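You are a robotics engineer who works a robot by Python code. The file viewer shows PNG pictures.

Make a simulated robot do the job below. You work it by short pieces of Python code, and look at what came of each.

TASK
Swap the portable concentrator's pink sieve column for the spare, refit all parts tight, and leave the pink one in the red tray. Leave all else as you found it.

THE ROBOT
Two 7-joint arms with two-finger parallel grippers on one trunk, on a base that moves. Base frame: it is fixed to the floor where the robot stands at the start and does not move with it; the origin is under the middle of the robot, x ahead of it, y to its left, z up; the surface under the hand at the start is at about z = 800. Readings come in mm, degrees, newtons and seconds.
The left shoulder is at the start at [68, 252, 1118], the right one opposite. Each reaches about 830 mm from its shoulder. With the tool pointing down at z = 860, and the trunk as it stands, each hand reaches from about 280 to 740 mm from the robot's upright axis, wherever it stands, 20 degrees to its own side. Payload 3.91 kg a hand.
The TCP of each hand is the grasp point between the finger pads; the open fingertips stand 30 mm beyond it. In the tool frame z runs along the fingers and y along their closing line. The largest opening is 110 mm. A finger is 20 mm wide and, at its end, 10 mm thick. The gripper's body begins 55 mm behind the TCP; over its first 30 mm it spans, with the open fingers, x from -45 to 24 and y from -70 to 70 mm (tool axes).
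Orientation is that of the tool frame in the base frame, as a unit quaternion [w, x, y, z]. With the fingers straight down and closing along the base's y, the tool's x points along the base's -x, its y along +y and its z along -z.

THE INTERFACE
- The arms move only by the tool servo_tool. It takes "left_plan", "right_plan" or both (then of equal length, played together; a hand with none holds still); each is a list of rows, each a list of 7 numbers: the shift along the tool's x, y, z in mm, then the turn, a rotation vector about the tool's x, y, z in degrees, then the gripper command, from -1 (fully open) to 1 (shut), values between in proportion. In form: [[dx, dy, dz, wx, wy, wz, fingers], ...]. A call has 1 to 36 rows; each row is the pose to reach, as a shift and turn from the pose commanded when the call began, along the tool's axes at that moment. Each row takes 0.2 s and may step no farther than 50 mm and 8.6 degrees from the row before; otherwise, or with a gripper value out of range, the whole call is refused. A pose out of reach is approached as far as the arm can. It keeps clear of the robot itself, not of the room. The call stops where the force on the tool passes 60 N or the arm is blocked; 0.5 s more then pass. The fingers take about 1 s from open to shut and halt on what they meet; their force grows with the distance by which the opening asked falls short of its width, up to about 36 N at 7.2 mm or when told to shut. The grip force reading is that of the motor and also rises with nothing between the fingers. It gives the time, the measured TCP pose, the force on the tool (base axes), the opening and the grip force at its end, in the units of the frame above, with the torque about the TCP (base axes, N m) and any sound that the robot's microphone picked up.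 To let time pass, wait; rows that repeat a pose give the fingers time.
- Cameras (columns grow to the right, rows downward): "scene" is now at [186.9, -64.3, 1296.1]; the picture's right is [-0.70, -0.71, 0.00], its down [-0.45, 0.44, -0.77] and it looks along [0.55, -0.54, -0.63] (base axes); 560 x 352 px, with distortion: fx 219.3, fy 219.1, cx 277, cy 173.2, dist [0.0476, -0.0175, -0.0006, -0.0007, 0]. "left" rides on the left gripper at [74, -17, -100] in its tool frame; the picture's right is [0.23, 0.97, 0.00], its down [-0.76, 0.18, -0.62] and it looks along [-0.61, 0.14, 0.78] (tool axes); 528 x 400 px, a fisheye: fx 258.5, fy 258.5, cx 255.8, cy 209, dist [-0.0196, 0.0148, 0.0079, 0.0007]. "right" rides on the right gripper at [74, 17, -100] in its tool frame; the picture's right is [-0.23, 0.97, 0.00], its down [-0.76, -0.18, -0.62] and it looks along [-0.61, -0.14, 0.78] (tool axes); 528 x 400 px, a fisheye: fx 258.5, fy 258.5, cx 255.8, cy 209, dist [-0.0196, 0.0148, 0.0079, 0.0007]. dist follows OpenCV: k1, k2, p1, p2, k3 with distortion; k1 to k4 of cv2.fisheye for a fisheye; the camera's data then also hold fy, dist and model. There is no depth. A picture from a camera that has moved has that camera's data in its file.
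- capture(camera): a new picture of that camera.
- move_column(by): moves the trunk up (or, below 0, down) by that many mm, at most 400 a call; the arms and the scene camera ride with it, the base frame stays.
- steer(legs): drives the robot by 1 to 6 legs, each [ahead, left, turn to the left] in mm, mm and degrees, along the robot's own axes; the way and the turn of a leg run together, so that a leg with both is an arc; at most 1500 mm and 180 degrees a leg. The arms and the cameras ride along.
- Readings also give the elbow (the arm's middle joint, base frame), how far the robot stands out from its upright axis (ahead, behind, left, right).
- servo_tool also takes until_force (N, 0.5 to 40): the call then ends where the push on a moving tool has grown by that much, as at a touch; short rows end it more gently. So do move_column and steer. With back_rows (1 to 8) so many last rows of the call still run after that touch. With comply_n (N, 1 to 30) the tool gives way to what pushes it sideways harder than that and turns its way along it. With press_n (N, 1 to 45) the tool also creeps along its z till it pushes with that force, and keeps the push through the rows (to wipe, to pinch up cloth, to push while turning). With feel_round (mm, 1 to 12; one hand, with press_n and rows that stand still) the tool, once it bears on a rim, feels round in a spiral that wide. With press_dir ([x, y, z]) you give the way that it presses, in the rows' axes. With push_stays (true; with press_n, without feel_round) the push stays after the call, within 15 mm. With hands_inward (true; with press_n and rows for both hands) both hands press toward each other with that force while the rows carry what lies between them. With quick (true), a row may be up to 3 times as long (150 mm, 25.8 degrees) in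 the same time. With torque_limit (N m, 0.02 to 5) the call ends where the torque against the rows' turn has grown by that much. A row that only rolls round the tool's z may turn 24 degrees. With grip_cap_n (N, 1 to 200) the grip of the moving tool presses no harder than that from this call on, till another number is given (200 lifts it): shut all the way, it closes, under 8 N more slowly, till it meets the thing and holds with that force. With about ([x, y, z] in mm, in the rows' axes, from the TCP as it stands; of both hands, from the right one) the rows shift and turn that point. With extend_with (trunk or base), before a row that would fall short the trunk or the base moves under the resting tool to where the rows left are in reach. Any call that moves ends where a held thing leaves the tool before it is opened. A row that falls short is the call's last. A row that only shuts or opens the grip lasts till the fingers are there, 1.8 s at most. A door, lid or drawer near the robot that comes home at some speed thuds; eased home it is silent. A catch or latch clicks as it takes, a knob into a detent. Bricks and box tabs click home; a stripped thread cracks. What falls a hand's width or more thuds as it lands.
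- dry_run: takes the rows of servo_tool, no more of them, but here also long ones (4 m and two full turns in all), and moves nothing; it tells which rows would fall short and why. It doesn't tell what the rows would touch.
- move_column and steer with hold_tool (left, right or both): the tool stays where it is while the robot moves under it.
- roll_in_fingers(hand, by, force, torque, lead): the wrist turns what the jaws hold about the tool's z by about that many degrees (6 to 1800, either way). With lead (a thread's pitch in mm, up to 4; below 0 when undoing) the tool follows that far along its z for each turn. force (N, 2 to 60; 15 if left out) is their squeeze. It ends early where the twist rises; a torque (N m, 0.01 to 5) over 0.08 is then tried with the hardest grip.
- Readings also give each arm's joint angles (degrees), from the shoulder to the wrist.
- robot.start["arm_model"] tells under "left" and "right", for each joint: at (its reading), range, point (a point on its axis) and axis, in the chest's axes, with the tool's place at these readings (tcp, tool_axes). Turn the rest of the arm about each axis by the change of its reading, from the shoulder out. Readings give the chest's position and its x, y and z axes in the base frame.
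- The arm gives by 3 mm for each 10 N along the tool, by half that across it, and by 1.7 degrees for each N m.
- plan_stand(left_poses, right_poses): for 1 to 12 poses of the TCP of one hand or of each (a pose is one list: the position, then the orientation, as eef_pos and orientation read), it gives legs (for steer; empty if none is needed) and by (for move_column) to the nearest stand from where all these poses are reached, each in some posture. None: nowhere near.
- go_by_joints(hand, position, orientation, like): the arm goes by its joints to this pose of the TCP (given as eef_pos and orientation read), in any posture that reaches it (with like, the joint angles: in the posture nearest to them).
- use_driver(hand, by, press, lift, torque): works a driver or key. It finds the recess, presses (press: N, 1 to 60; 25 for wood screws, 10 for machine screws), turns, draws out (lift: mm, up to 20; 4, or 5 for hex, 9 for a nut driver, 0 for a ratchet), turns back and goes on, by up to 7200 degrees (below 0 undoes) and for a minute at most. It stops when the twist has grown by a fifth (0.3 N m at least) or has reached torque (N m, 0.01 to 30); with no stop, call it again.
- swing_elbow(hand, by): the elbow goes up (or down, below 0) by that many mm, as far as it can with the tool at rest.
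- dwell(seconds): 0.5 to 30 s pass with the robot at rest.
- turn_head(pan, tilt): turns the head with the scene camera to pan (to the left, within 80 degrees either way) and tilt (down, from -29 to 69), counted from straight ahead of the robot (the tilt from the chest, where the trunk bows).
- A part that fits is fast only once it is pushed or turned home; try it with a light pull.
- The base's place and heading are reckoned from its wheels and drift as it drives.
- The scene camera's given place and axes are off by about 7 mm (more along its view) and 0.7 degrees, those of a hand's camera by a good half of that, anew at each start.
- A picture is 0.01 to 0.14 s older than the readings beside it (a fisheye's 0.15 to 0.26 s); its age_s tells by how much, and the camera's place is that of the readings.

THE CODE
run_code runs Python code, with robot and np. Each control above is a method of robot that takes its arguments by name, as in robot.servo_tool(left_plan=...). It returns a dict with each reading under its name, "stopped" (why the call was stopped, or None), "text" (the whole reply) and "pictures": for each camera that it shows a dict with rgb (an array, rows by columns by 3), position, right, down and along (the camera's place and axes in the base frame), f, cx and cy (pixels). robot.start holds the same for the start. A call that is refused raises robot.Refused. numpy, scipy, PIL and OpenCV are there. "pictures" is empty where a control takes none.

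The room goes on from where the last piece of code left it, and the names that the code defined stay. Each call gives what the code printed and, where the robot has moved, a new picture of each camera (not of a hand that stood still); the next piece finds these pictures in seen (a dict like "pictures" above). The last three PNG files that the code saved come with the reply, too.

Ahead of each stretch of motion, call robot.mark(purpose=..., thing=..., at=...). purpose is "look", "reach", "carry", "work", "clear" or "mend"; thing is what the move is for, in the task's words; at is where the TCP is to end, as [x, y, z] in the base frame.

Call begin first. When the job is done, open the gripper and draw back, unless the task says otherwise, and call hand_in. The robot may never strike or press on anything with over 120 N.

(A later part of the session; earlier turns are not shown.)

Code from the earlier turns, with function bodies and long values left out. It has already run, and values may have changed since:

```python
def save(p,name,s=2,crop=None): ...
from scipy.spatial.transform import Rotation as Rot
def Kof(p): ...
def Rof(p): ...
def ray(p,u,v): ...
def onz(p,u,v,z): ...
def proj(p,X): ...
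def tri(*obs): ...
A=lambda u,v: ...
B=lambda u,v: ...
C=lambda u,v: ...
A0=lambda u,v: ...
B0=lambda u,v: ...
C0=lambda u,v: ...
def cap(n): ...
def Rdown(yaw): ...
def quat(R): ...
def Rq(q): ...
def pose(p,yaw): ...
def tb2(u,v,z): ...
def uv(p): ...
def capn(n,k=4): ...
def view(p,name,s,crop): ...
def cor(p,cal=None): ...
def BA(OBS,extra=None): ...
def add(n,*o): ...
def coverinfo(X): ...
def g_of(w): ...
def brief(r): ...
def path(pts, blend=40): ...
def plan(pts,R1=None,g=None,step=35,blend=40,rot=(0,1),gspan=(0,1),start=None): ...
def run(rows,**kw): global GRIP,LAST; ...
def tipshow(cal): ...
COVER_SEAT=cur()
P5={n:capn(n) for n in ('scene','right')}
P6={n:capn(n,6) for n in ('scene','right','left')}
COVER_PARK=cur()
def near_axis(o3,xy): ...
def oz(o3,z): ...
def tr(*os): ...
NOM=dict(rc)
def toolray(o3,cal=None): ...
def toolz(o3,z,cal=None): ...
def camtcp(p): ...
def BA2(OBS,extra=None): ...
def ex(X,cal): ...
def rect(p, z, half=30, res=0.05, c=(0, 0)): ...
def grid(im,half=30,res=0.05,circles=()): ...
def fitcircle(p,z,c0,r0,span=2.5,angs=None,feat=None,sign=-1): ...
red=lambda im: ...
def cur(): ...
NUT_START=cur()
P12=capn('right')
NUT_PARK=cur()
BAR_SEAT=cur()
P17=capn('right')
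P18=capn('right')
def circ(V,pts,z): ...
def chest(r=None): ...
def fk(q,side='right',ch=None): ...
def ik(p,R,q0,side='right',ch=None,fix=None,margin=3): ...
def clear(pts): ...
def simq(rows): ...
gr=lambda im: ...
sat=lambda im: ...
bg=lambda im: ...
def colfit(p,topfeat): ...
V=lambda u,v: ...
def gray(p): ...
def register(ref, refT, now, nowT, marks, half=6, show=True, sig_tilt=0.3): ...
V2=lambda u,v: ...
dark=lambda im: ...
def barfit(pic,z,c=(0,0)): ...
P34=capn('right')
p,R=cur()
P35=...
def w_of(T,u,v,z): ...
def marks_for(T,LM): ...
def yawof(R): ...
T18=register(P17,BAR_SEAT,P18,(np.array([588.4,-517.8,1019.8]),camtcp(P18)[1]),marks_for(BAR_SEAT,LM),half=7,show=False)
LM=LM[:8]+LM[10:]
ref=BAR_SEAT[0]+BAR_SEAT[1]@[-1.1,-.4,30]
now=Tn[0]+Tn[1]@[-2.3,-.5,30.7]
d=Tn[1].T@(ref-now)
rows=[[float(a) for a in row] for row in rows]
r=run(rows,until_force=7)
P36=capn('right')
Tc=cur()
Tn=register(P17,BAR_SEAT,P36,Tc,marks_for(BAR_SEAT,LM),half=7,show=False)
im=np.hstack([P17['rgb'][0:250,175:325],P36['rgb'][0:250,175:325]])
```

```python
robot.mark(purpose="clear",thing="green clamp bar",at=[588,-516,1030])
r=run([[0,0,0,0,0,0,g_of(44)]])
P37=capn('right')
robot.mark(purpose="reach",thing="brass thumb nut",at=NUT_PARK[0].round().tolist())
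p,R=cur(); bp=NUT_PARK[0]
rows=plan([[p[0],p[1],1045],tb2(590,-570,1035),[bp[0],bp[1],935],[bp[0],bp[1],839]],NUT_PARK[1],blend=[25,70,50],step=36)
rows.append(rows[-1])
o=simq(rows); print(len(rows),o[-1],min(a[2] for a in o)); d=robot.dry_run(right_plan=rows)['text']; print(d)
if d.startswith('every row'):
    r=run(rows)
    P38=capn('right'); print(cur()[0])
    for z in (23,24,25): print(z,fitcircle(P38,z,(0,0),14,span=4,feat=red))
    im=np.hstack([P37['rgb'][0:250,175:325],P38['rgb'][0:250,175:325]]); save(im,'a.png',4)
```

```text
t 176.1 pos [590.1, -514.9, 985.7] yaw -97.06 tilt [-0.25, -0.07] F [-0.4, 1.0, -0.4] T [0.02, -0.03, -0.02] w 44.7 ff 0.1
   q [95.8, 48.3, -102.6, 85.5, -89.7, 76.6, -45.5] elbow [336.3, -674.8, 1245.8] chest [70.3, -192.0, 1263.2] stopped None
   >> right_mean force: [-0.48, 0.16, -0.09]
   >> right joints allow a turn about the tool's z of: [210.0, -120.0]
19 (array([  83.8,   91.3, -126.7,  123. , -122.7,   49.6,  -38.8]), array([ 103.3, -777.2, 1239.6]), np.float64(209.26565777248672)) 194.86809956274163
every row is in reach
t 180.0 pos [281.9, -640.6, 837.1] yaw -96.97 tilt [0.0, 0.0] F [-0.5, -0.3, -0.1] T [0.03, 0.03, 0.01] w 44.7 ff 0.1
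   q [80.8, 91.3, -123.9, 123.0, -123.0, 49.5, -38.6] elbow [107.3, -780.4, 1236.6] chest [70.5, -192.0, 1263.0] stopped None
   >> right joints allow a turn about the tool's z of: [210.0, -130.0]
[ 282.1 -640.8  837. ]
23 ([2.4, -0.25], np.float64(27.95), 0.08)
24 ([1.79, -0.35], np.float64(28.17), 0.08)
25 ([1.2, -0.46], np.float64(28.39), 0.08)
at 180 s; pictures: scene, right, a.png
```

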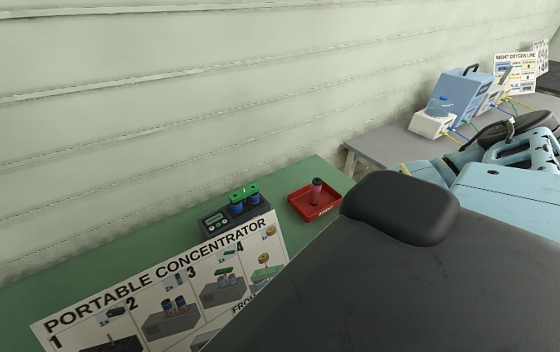

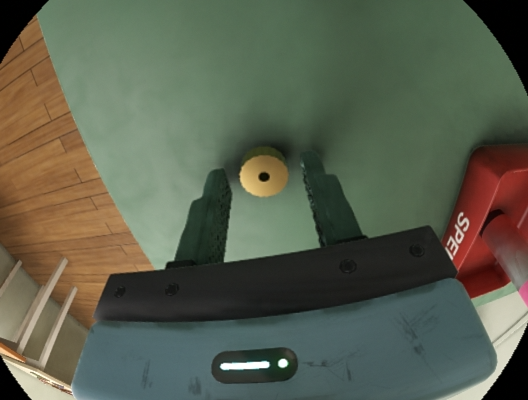

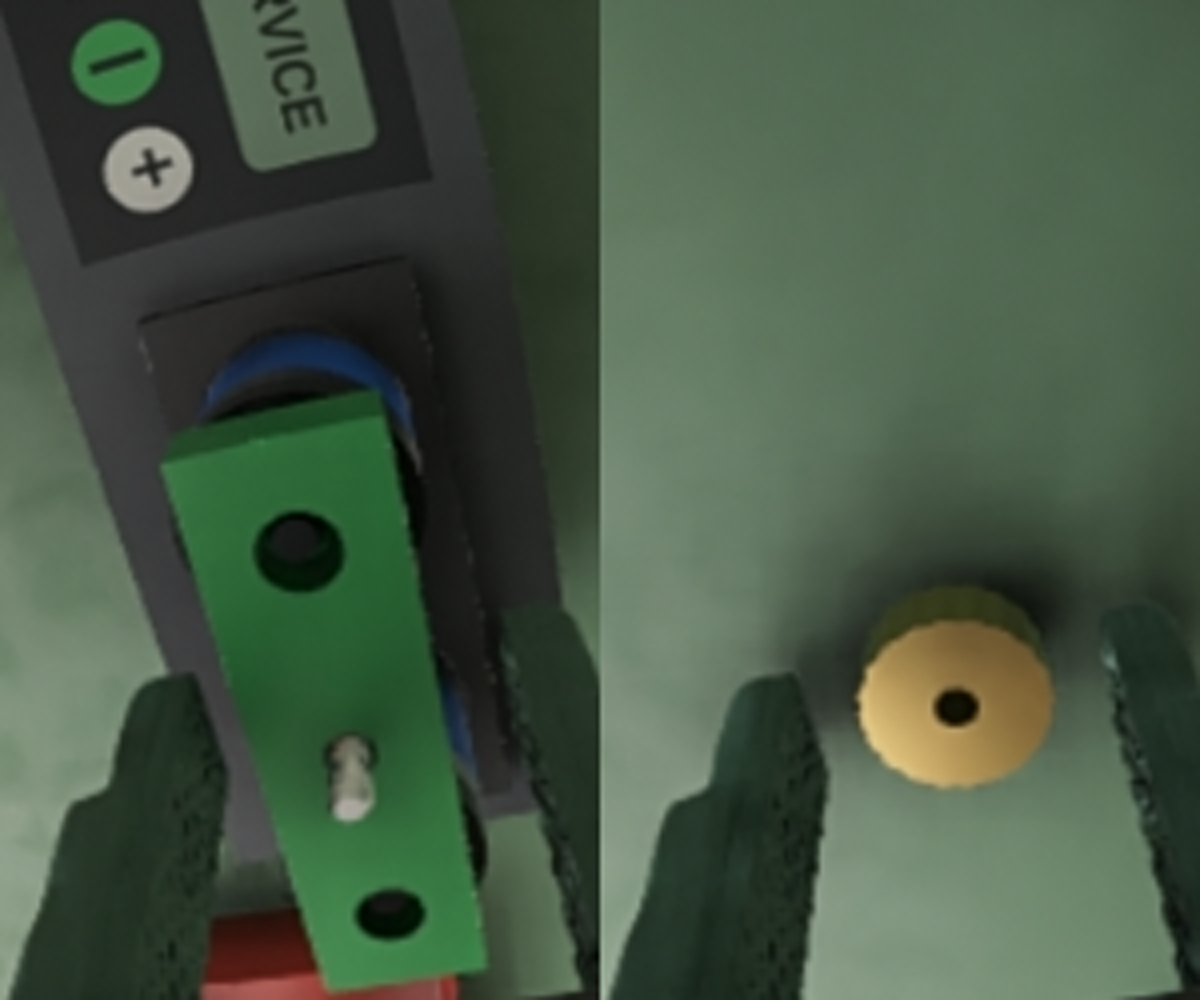

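```python
r=run([[1.3,0,3.2,0,0,0,g_of(38)],[1.7,0,4.4,0,0,0,g_of(33)],[1.7,0,4.4,0,0,0,1]],grip_cap_n=20)
P39=capn('right'); p,R=cur(); print(p)
for z in (18,19,20): print(z,fitcircle(P39,z,(0,0),14,feat=red))
assert 25<r['right_gripper_width']<30
robot.mark(purpose="carry",thing="brass thumb nut",at=[587.5,-516.6,1004])
rows=plan([[p[0],p[1],940],tb2(590,-570,1040),[587.6,-517.3,1050],[587.6,-517.3,1018]],Rdown(-97.15),blend=[50,70,18],step=36)
rows.append(rows[-1]); d=robot.dry_run(right_plan=rows)['text']; print(d)
if d.startswith('every row'):
    r=run(rows)
    P40=capn('right'); Tc=cur(); print(Tc[0])
    for z in (18,19,20): print(z,fitcircle(P40,z,(0,0),14,feat=red),fitcircle(P12,z,(0,0),14,feat=red))
    Tn=register(P17,BAR_SEAT,P40,Tc,marks_for(BAR_SEAT,LM),half=7,show=False); print(Tn[0],np.degrees(Tn[1][:2,2]).round(2).tolist())
    T12=register(P17,BAR_SEAT,P12,NUT_START,marks_for(BAR_SEAT,LM),half=7,show=False); print(T12[0],np.degrees(T12[1][:2,2]).round(2).tolist())
    im=np.hstack([P12['rgb'][0:250,175:325],P40['rgb'][0:250,175:325]]); save(np.clip(im*1.3,0,255).astype(np.uint8),'a.png',5)
```

```text
t 181.5 pos [284.5, -638.5, 832.8] yaw -97.13 tilt [0.34, 0.3] F [-0.5, -0.7, 1.4] T [-0.02, -0.03, 0.01] w 26.8 ff 17.9
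   q [80.3, 90.6, -124.2, 122.8, -123.7, 48.6, -37.6] elbow [109.9, -776.4, 1236.3] chest [70.6, -191.9, 1263.0] stopped None
   >> right joints allow a turn about the tool's z of: [210.0, -130.0]
[ 283.6 -637.9  832.5]
18 ([-0.75, -0.32], np.float64(28.14), 0.15)
19 ([-1.4, -0.43], np.float64(28.37), 0.15)
20 ([-2.05, -0.54], np.float64(28.61), 0.16)
every row is in reach
t 185.4 pos [586.7, -517.4, 1018.9] yaw -97.13 tilt [0.24, -0.1] F [-0.3, -0.4, -0.6] T [0.0, 0.0, 0.01] w 26.8 ff 17.8
   q [96.2, 50.0, -97.7, 87.6, -90.3, 81.6, -45.0] elbow [325.1, -682.5, 1251.4] chest [70.5, -191.8, 1262.7] stopped None
   >> right joints allow a turn about the tool's z of: [210.0, -120.0]
[ 586.8 -517.6 1019.1]
18 ([-0.9, -0.24], np.float64(28.18), 0.2) ([0.44, -0.28], np.float64(28.04), 0.15)
19 ([-1.54, -0.35], np.float64(28.41), 0.21) ([-0.2, -0.4], np.float64(28.27), 0.15)
20 ([-2.19, -0.46], np.float64(28.64), 0.2) ([-0.84, -0.51], np.float64(28.5), 0.15)
  correction [0.85, 0.13, -1.3, 0.0, 0.17, -0.1] rms px 0.12 9
[ 587.6 -517.4 1017.8] [0.01, -0.08]
  correction [0.21, -0.48, -1.28, 0.02, 0.13, -0.05] rms px 0.1 9
[ 587.5 -517.1 1002.6] [-0.43, -0.06]
at 185 s; pictures: scene, right, a.png
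```

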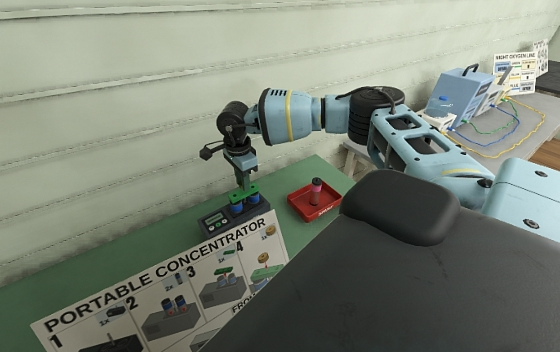

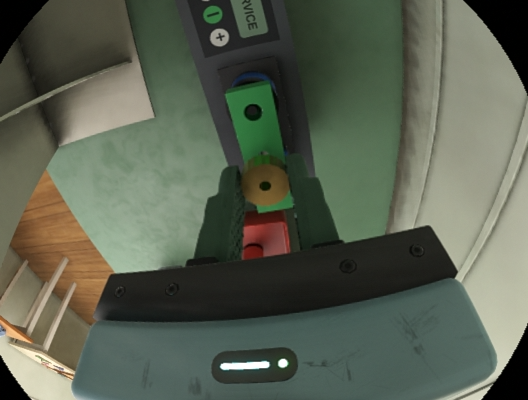

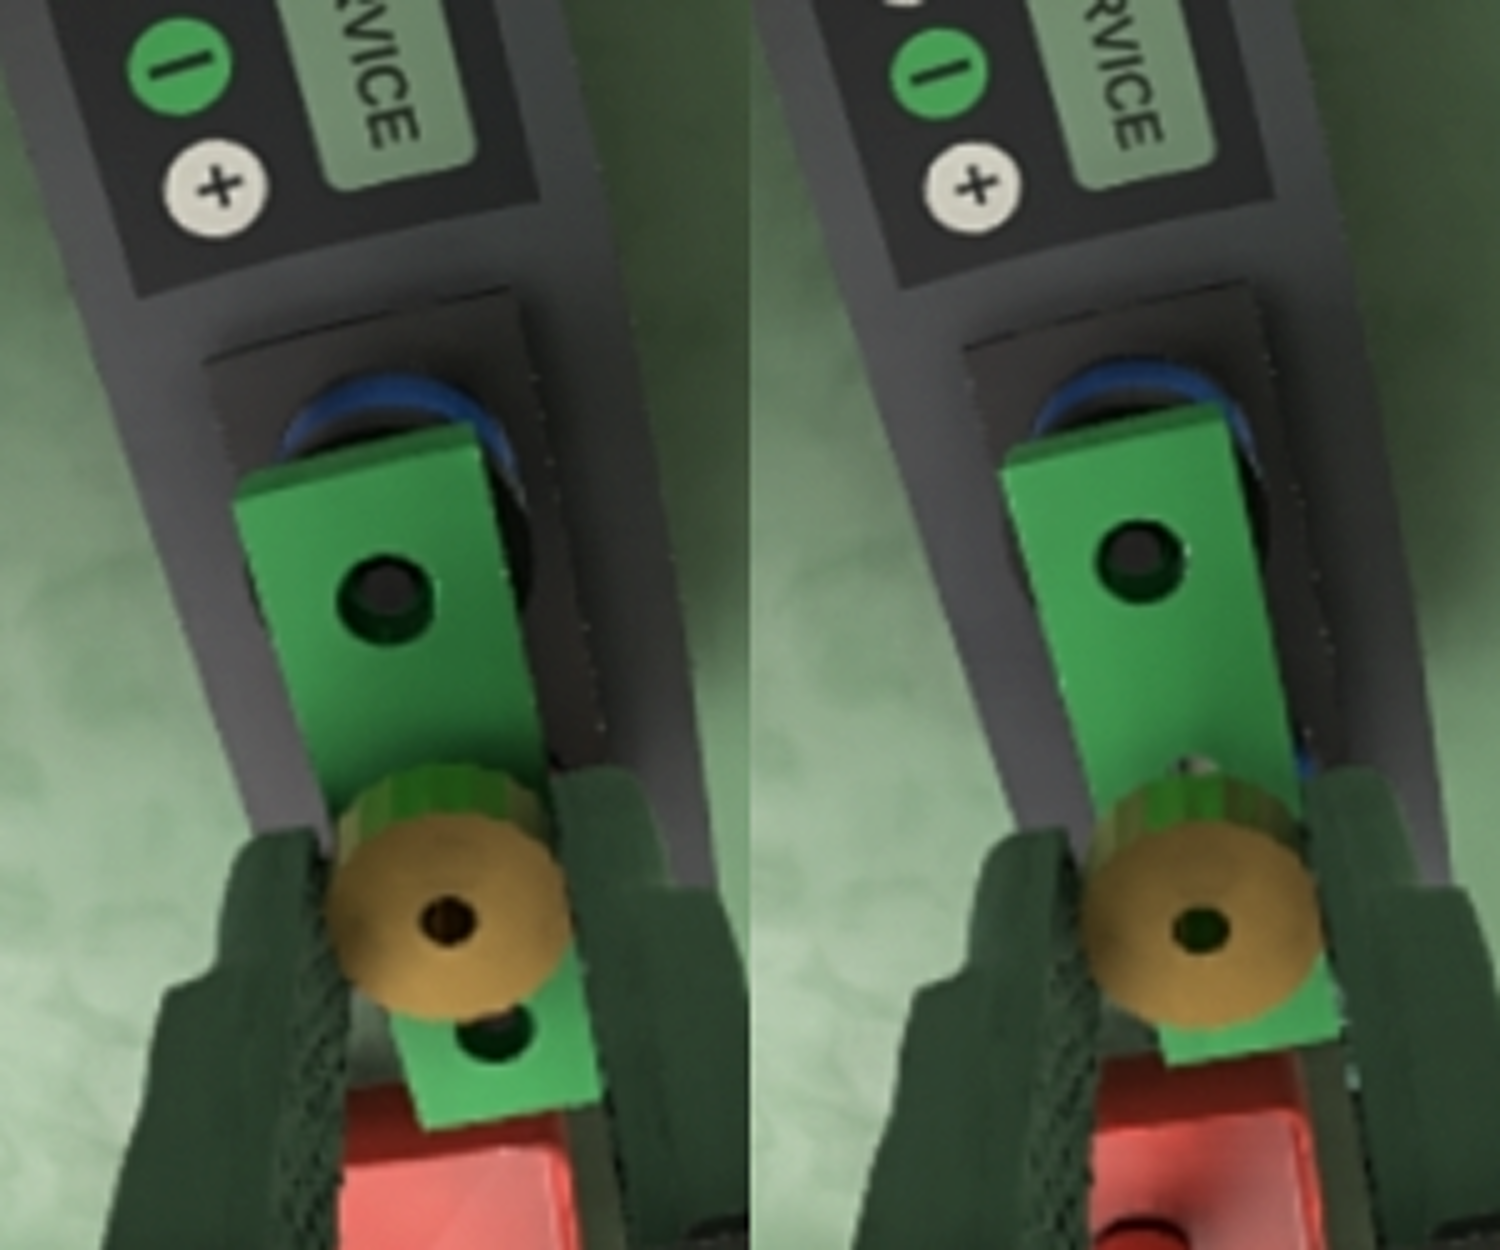

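```python
ref=T12[0]+T12[1]@[.44,-.28,28]; now=Tn[0]+Tn[1]@[-.7,-.25,28]; d=Tn[1].T@(ref-now); print(d)
rows=[[d[0],d[1],z,0,0,0,1] for z in (1.5,3,4.5,6,7.5,9,10.5,12,13.5,15,16,17,18,19,20,21)]
rows=[[float(a) for a in row] for row in rows]
r=run(rows,until_force=4)
P41=capn('right'); Tc=cur(); Tn=register(P17,BAR_SEAT,P41,Tc,marks_for(BAR_SEAT,LM),half=7,show=False); print(Tc[0],Tn[0],T12[0])
for z in (17,18): print(z,fitcircle(P41,z,(0,0),14,feat=red))
im=np.hstack([P12['rgb'][0:250,175:325],P41['rgb'][0:250,175:325]]); save(np.clip(im*1.3,0,255).astype(np.uint8),'a.png',5)
```

```text
[ 1.5 -0.4 15.2]
t 187.7 pos [586.4, -515.7, 1006.3] yaw -97.13 tilt [0.31, -0.18] F [3.0, -1.1, -2.5] T [-0.04, -0.04, 0.0] w 26.8 ff 17.4
   q [95.0, 49.8, -98.0, 87.7, -91.2, 80.4, -44.5] elbow [329.5, -675.0, 1245.2] chest [70.8, -193.1, 1262.0] stopped stopped in row 9 (right hand): the force on the tool changed by as much as was asked; the commanded pose now lies on the row's line, as far along as the tool got
   >> right joints allow a turn about the tool's z of: [210.0, -120.0]
   >> stopped in row 9 (right hand): the force on the tool changed by as much as was asked; the commanded pose now lies on the row's line, as far along as the tool got
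  correction [0.38, 0.44, -1.19, 0.02, 0.2, -0.12] rms px 0.09 9
[ 586.8 -515.9 1006.7] [ 587.2 -515.5 1005.5] [ 587.5 -517.1 1002.6]
17 ([-0.15, -0.13], np.float64(27.93), 0.23)
18 ([-0.8, -0.25], np.float64(28.16), 0.23)
at 188 s; pictures: scene, right, a.png
```

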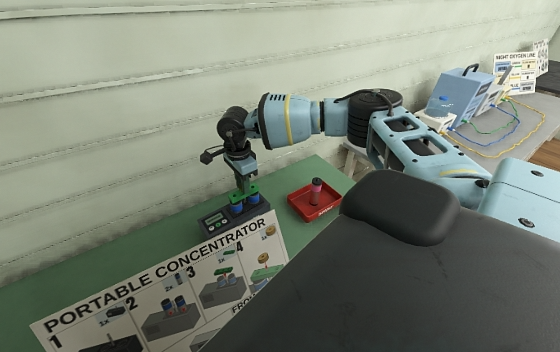

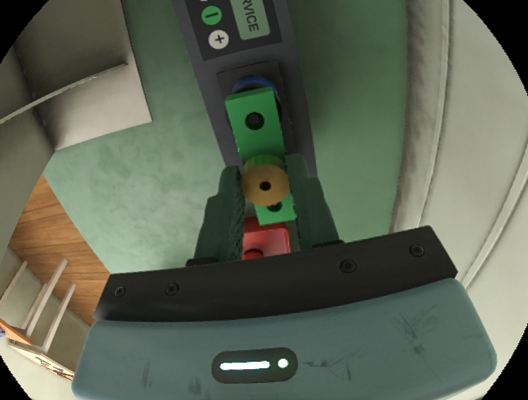

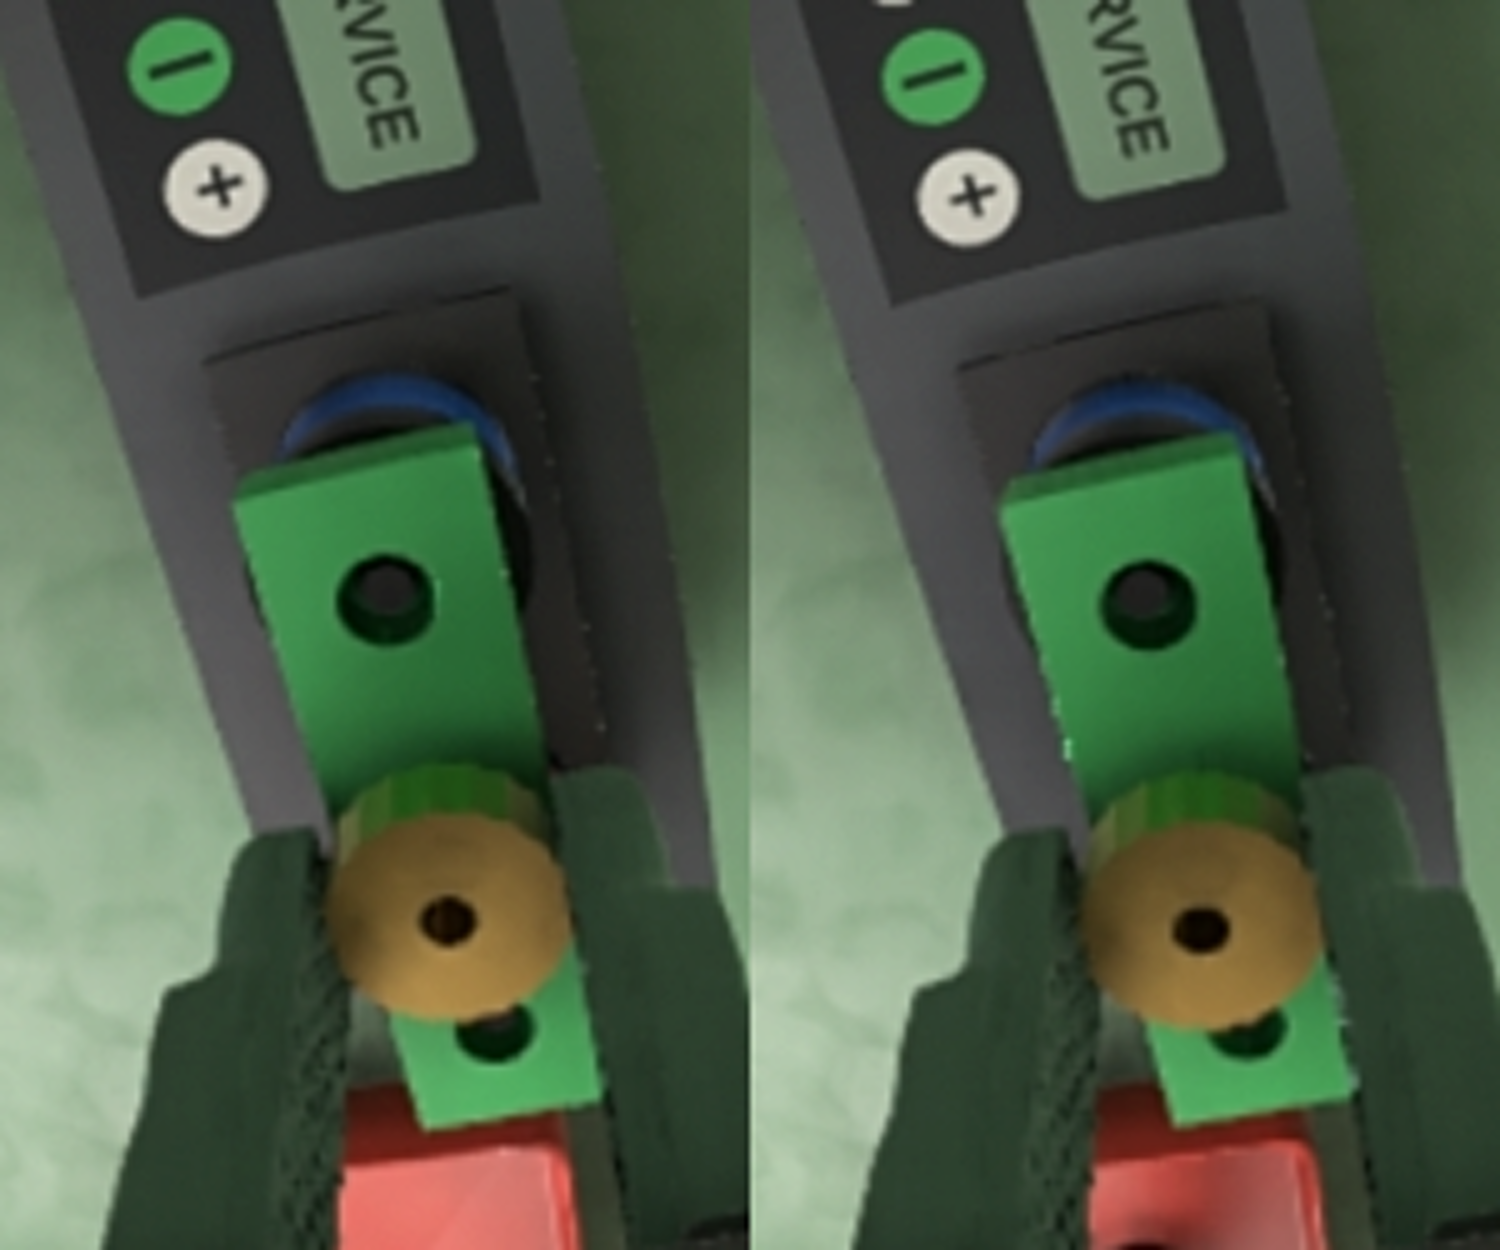

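```python
rows=[[-.3,1.0,float(z),0,0,0,1] for z in (.5,1.5,2.5,3.5,4.5,5.5,6.5,7.5)]
r=run(rows,until_force=7)
P41=capn('right'); Tc=cur(); Tn=register(P17,BAR_SEAT,P41,Tc,marks_for(BAR_SEAT,LM),half=7,show=False); print(Tc[0],Tn[0],T12[0],np.degrees(Tn[1][:2,2]).round(2).tolist())
for z in (17,18): print(z,fitcircle(P41,z,(0,0),14,feat=red))
```

```text
t 190.1 pos [586.9, -515.8, 1004.2] yaw -97.13 tilt [0.24, -0.1] F [0.0, 0.4, 0.6] T [0.01, -0.01, -0.02] w 26.6 ff 21.7
   q [94.7, 49.6, -97.9, 87.2, -91.2, 80.2, -44.9] elbow [330.3, -677.1, 1246.4] chest [70.3, -192.7, 1261.9] stopped stopped in row 8 (right hand): the force on the tool changed by as much as was asked; the commanded pose now lies on the row's line, as far along as the tool got
   >> right joints allow a turn about the tool's z of: [210.0, -120.0]
   >> stopped in row 8 (right hand): the force on the tool changed by as much as was asked; the commanded pose now lies on the row's line, as far along as the tool got
  correction [0.49, 0.4, -1.27, 0.03, 0.18, -0.03] rms px 0.13 9
[ 587.4 -516.2 1004.2] [ 587.9 -515.8 1003. ] [ 587.5 -517.1 1002.6] [0.04, -0.05]
17 ([-0.2, -0.13], np.float64(27.81), 0.21)
18 ([-0.85, -0.24], np.float64(28.04), 0.22)
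at 190 s; pictures: scene
```

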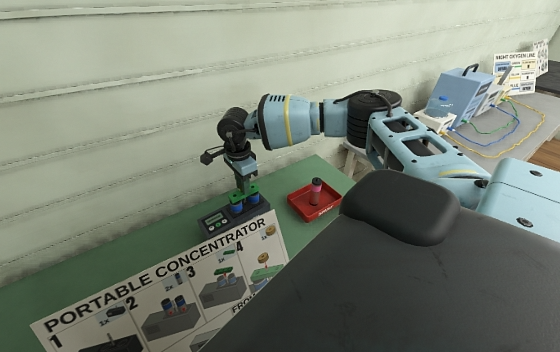

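```python
robot.mark(purpose="work",thing="brass thumb nut",at=[587.4,-516.2,1000])
r=robot.roll_in_fingers(hand='right',by=1800,force=15,torque=0.4,lead=1.0); LAST=r; brief(r)
GRIP=g_of(r['right_gripper_width'])
P42={n:capn(n) for n in ('scene','right')}; print(cur()[0])
for z in (17,18,19,20): print(z,fitcircle(P42['right'],z,(0,0),14,feat=red))
B42=view(P42['right'],'b.png',7,(180,70,360,250))
```

```text
t 255.6 pos [587.4, -515.8, 999.2] yaw -149.73 tilt [-0.21, -0.53] F [-0.5, -0.5, 0.5] T [-0.02, 0.01, 0.02] w 41.1 ff 0.0
   q [73.2, 47.1, -66.1, 86.5, -106.6, 95.3, 5.1] elbow [322.2, -671.7, 1170.9] chest [70.3, -192.8, 1262.0] stopped the twist at the wrist rose to the torque asked for
   >> right_mean force: [0.27, 0.38, 0.01]
   >> fingers rolled: 1492.0
   >> strokes: 11
   >> stopped: the twist at the wrist rose to the torque asked for
[ 587.7 -516.4  999.3]
17 ([0.14, -0.3], np.float64(27.96), 0.1)
18 ([-0.5, -0.42], np.float64(28.19), 0.1)
19 ([-1.16, -0.53], np.float64(28.43), 0.1)
20 ([-1.81, -0.64], np.float64(28.67), 0.11)
at 256 s; pictures: scene, right, b.png
```

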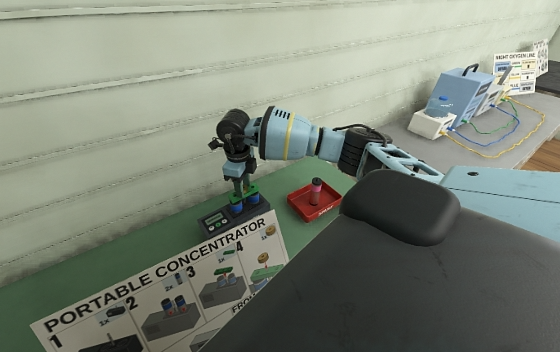

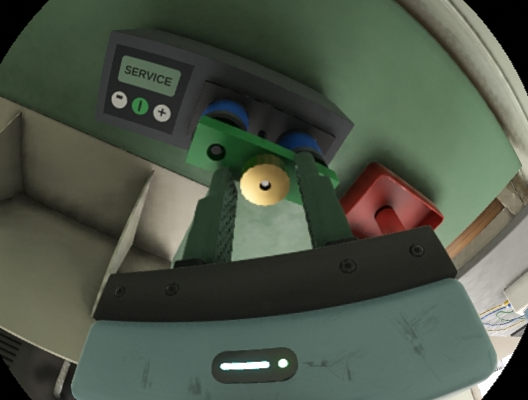

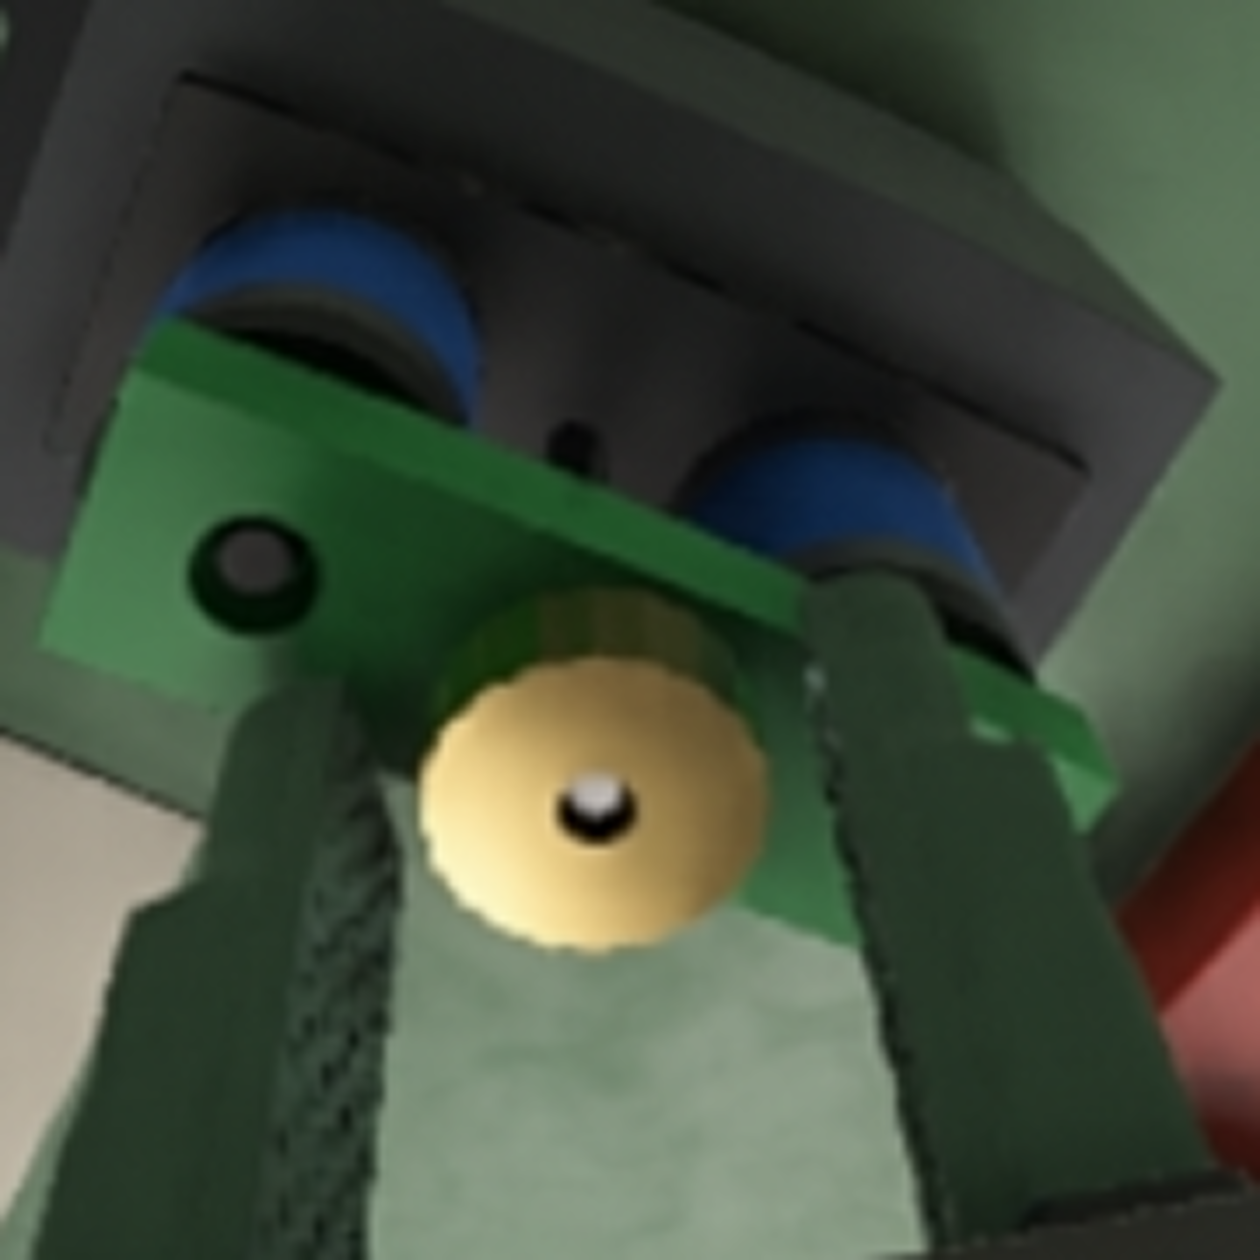

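```python
robot.mark(purpose="reach",thing="portable concentrator's cover",at=COVER_PARK[0].round().tolist())
p,R=cur(); bp=COVER_PARK[0]
rows=plan([[p[0],p[1],1058],tb2(580,-570,1050),[bp[0],bp[1],1000],[bp[0],bp[1],883]],COVER_PARK[1],g=g_of(80),gspan=(.1,.5),rot=(.08,.6),blend=[25,70,55],step=36)
rows.append(rows[-1])
o=simq(rows); print(len(rows),o[-1],min(a[2] for a in o)); d=robot.dry_run(right_plan=rows)['text']; print(d)
if d.startswith('every row'):
    r=run(rows)
    P43=capn('right'); print(cur()[0],bp)
    im=np.hstack([P6['right']['rgb'][30:270,150:340],P43['rgb'][30:270,150:340]]); save(im,'a.png',4)
```

```text
20 (array([ 57.6, 100.5, -92.9,  97.2, -87.7,  47.8, -87.4]), array([  66.5, -777.5, 1278.2]), np.float64(366.87137661734965)) 174.96271462737906
every row is in reach
t 259.8 pos [289.9, -823.5, 884.5] yaw -96.81 tilt [0.0, 0.0] F [-0.2, -0.3, -0.3] T [-0.04, 0.0, -0.03] w 79.8 ff 0.1
   q [53.6, 100.9, -89.9, 97.8, -87.0, 46.6, -87.4] elbow [66.8, -776.4, 1283.5] chest [70.4, -192.8, 1261.9] stopped None
   >> right joints allow a turn about the tool's z of: [260.0, -80.0]
[ 290.  -823.8  884.8] [ 292.1 -825.2  875.8]
at 260 s; pictures: scene, right, a.png
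```

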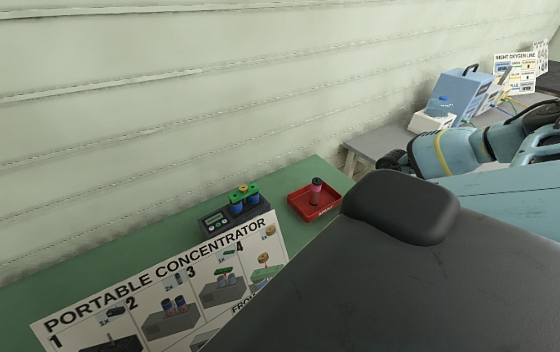

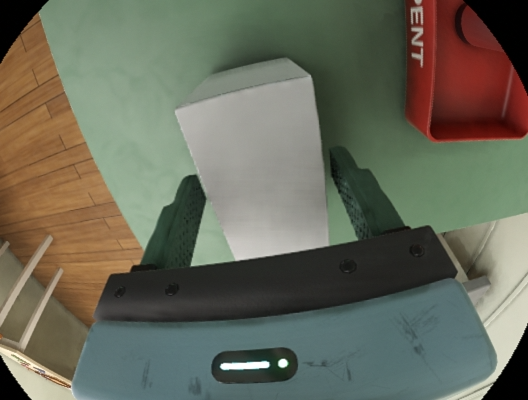

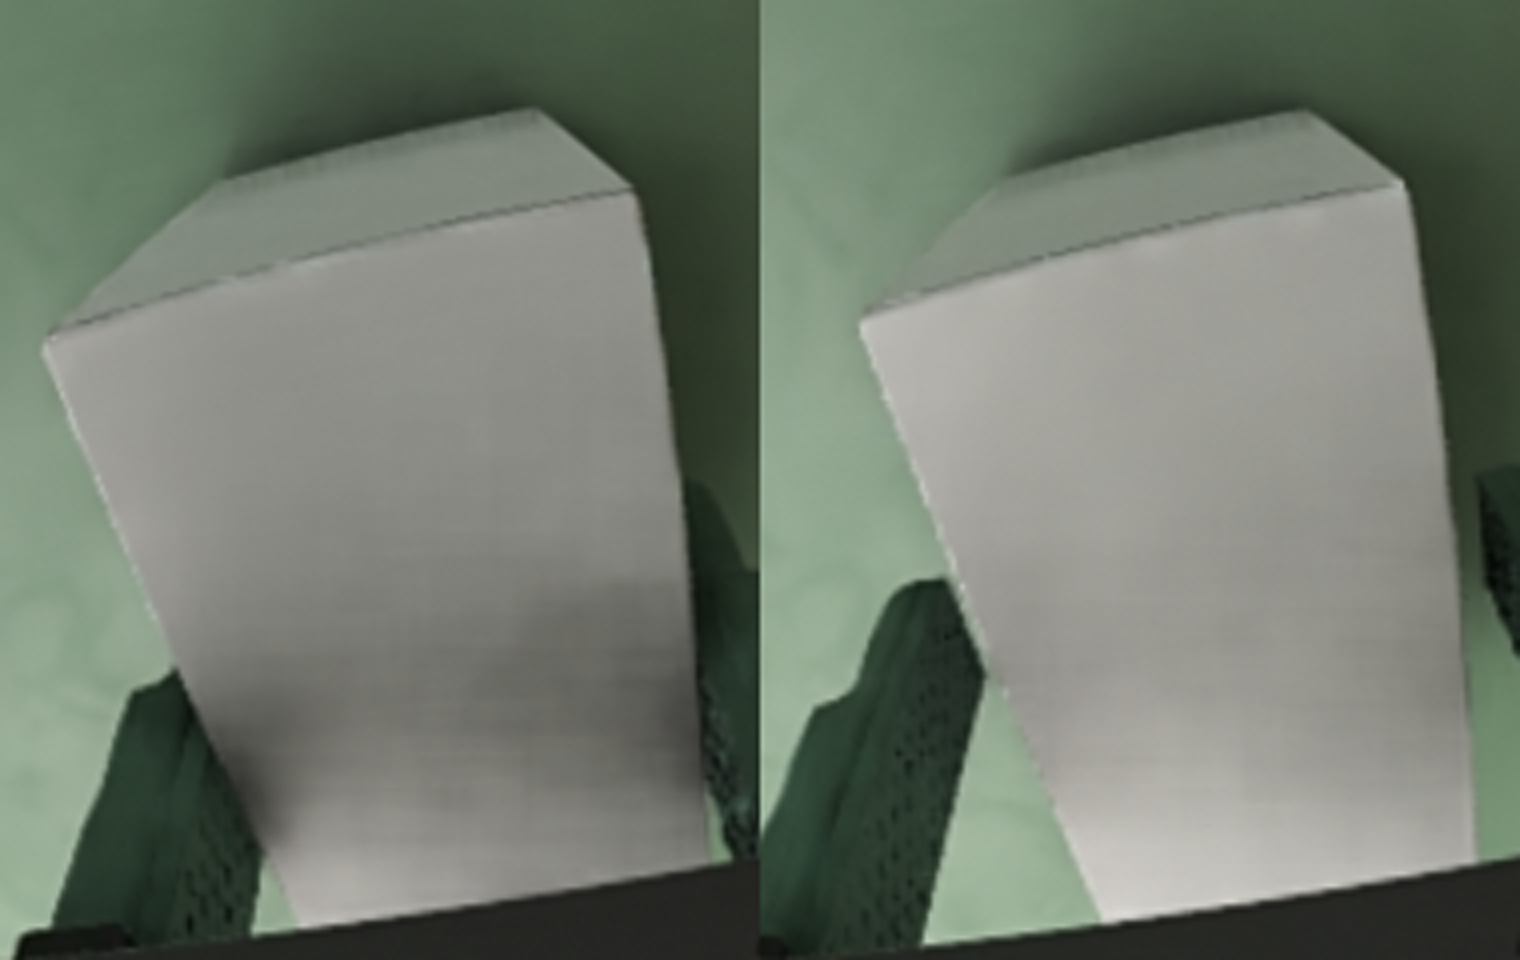

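```python
V4=lambda u,v:(150+(u+.5)/4-.5,30+(v+.5)/4-.5)
MC=[(*V4(42,345),888.5),(*V4(637,190),888.5),(*V4(540,108),800),(*V4(215,183),800)]
Tc=cur(); Tn=register(P6['right'],COVER_PARK,P43,Tc,MC,half=7)
d=Tn[1].T@(COVER_PARK[0]-Tn[0]); w=np.degrees(Rot.from_matrix(Tn[1].T@COVER_PARK[1]).as_rotvec()); print(d,w.round(2).tolist())
assert np.linalg.norm(d[:2])<6 and 4<d[2]<12
rows=[[*(d*.6),0,0,w[2]*.6,g_of(72)],[*d,0,0,w[2],g_of(63)],[*d,0,0,w[2],1]]; rows=[[float(a) for a in row] for row in rows]
r=run(rows,grip_cap_n=200)
P44=capn('right'); TG=register(P6['right'],COVER_PARK,P44,COVER_PARK,MC,half=7,sig_tilt=.5)
im=np.hstack([P6['right']['rgb'][30:270,150:340],P44['rgb'][30:270,150:340]]); save(im,'a.png',4)
```

```text
mark (160, 116) [1.8 0.5] 0.984
   mark (309, 77) [1.3 0.6] 0.992
   mark (285, 57) [1.3 0.2] 0.998
   mark (203, 75) [-3.4  2.7] 0.96
  correction [-0.71, 0.54, 0.02, 0.12, -0.26, -0.22] rms px 1.58 4
[-1.6  2.9  9. ] [0.35, -0.32, -0.28]
t 261.5 pos [293.7, -826.6, 874.2] yaw -96.32 tilt [0.16, -0.01] F [-0.6, -1.0, -0.1] T [0.06, 0.0, 0.02] w 55.7 ff 35.8
   q [53.1, 99.3, -90.3, 95.8, -86.6, 45.8, -88.4] elbow [75.5, -780.6, 1276.1] chest [70.4, -192.7, 1261.9] stopped None
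   >> right joints allow a turn about the tool's z of: [260.0, -80.0]
   mark (160, 116) [-2.7 -2.3] 0.964
   mark (309, 77) [ 1.4 -3. ] 0.995
   mark (285, 57) [ 0.2 -2.1] 0.997
   mark (203, 75) [-6.   1.2] 0.967
  correction [-0.19, -1.51, -2.27, -0.01, -0.56, 0.21] rms px 1.73 4
at 262 s; pictures: scene, right, a.png
```

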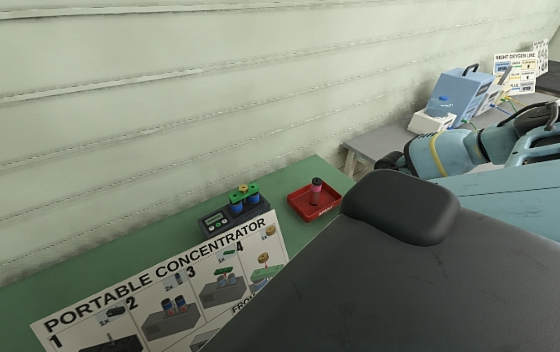

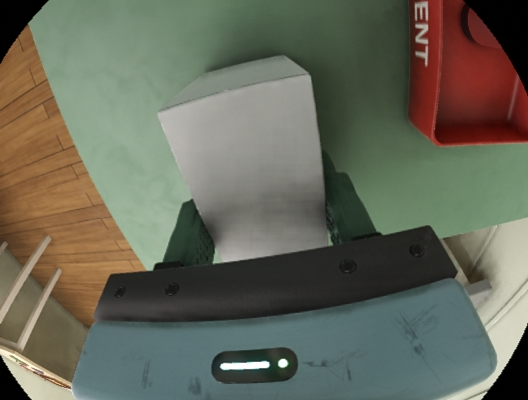

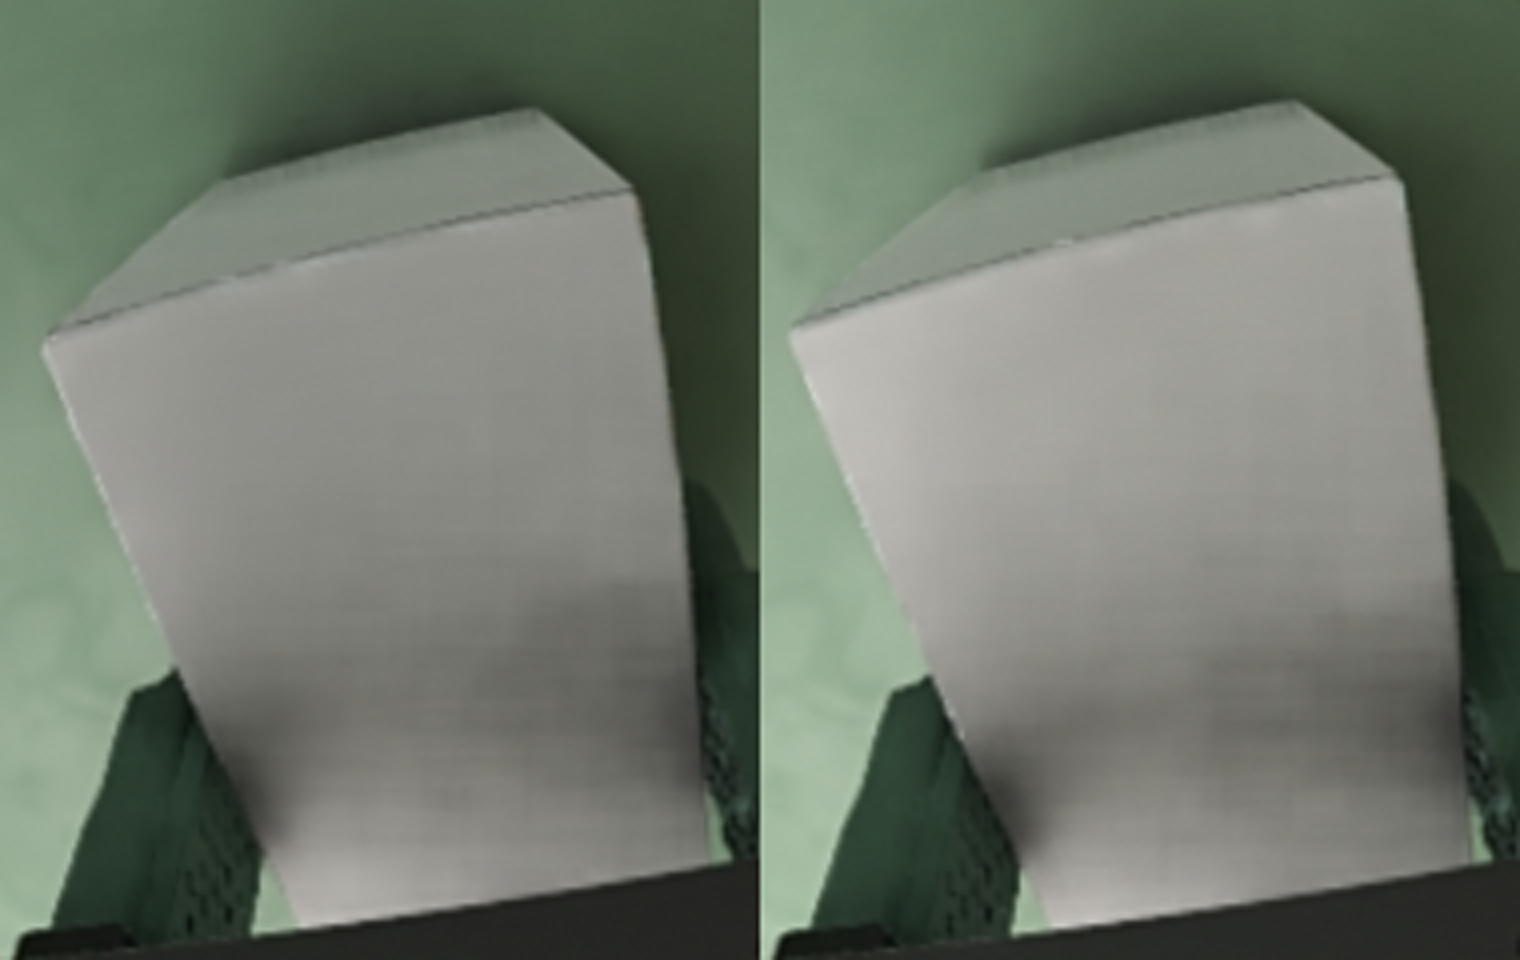

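```python
TG=register(P6['right'],COVER_PARK,P44,COVER_PARK,MC[:3],half=7,sig_tilt=.4)
# new tool pose expressed in the old tool frame
dG=(COVER_PARK[1].T@(TG[0]-COVER_PARK[0]),COVER_PARK[1].T@TG[1]); print(dG[0],np.degrees(Rot.from_matrix(dG[1]).as_rotvec()).round(2).tolist())
LMC=LM[:7]+LM[8:]
T5=register(P17,BAR_SEAT,P5['right'],COVER_SEAT,marks_for(BAR_SEAT,LMC),half=7,show=True); print(T5[0],yawof(T5[1]),np.degrees(T5[1][:2,2]).round(2).tolist())
GOAL=(T5[0]+T5[1]@dG[0],T5[1]@dG[1]); print(GOAL[0],yawof(GOAL[1]),np.degrees(GOAL[1][:2,2]).round(2).tolist())
robot.mark(purpose="carry",thing="portable concentrator's cover",at=GOAL[0].round().tolist())
p,R=cur(); g=GOAL[0]
rows=plan([[p[0],p[1],1040],tb2(560,-570,1100),[g[0],g[1],1100],[g[0],g[1],1068]],Rdown(yawof(GOAL[1])),blend=[70,70,18],step=36)
rows.append(rows[-1]); d=robot.dry_run(right_plan=rows)['text']; o=simq(rows); print(d,o[-1],min(a[2] for a in o))
if d.startswith('every row') and GRIP==1:
    r=run(rows)
    P45={n:capn(n) for n in ('scene','right')}; Tc=cur()
    Tn=register(P17,BAR_SEAT,P45['right'],Tc,marks_for(BAR_SEAT,LMC),half=7); print(Tc[0],Tn[0],yawof(Tn[1]),np.degrees(Tn[1][:2,2]).round(2).tolist())
    save(P45['right'],'a.png',4,(130,0,380,270))
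```

```text
mark (160, 116) [-2.7 -2.3] 0.964
   mark (309, 77) [ 1.4 -3. ] 0.995
   mark (285, 57) [ 0.2 -2.1] 0.997
  correction [-0.24, -1.55, -2.01, -0.14, -0.03, 0.23] rms px 0.01 3
[-1.6 -0.1  2. ] [-0.04, -0.13, -0.23]
   mark (205, 12) [-1.5  0.4] 0.999
   mark (214, 39) [-1.5  0.3] 0.991
   mark (197, 63) [-1.3  0.2] 0.996
   mark (285, 41) [-1.9  0.2] 0.978
   mark (240, 39) [-1.8  0. ] 0.997
   mark (270, 33) [-1.8 -0.1] 0.998
   mark (253, 25) [-1.8  0.2] 0.976
   mark (146, 129) [-0.6  0. ] 0.992
  correction [1.03, -0.32, 0.8, 0.01, -0.03, -0.03] rms px 0.09 8
[ 587.6 -515.6  976.2] -96.9992872547762 [0.02, -0.15]
[ 587.4 -517.2  974.2] -96.76533855509538 [0.05, -0.29]
every row is in reach (array([  77.7,   47.2,  -61.2,   88.2, -103.8,  103.7,  -47.1]), array([ 327.8, -670.6, 1192.3]), np.float64(205.46259126754896)) 205.46259126754896
t 266.2 pos [589.0, -519.0, 1066.6] yaw -96.89 tilt [-0.01, -0.16] F [0.9, 0.7, -1.2] T [-0.02, 0.0, 0.01] w 55.7 ff 36.1
   q [81.7, 48.5, -67.7, 87.8, -100.8, 100.1, -46.6] elbow [330.8, -672.9, 1208.8] chest [70.7, -192.8, 1261.7] stopped None
   >> right joints allow a turn about the tool's z of: [220.0, -120.0]
   mark (205, 12) [-0.3  1.2] 0.98
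   mark (214, 39) [-0.2  1.3] 0.977
   mark (197, 63) [-0.3  1.3] 0.997
   mark (285, 41) [-0.1  1.2] 0.994
   mark (240, 39) [-0.1  1.4] 0.996
   mark (270, 33) [-0.1  1.3] 0.996
   mark (253, 25) [-0.1  1.2] 0.96
   mark (146, 129) [-0.8 -0.1] 0.752
  correction [0.51, 1.22, -1.2, -0.0, -0.02, -0.01] rms px 0.05 7
[ 589.  -518.8 1065.9] [ 589.5 -517.6 1064.7] -96.9141500832507 [-0.01, -0.13]
at 266 s; pictures: scene, right, a.png
```

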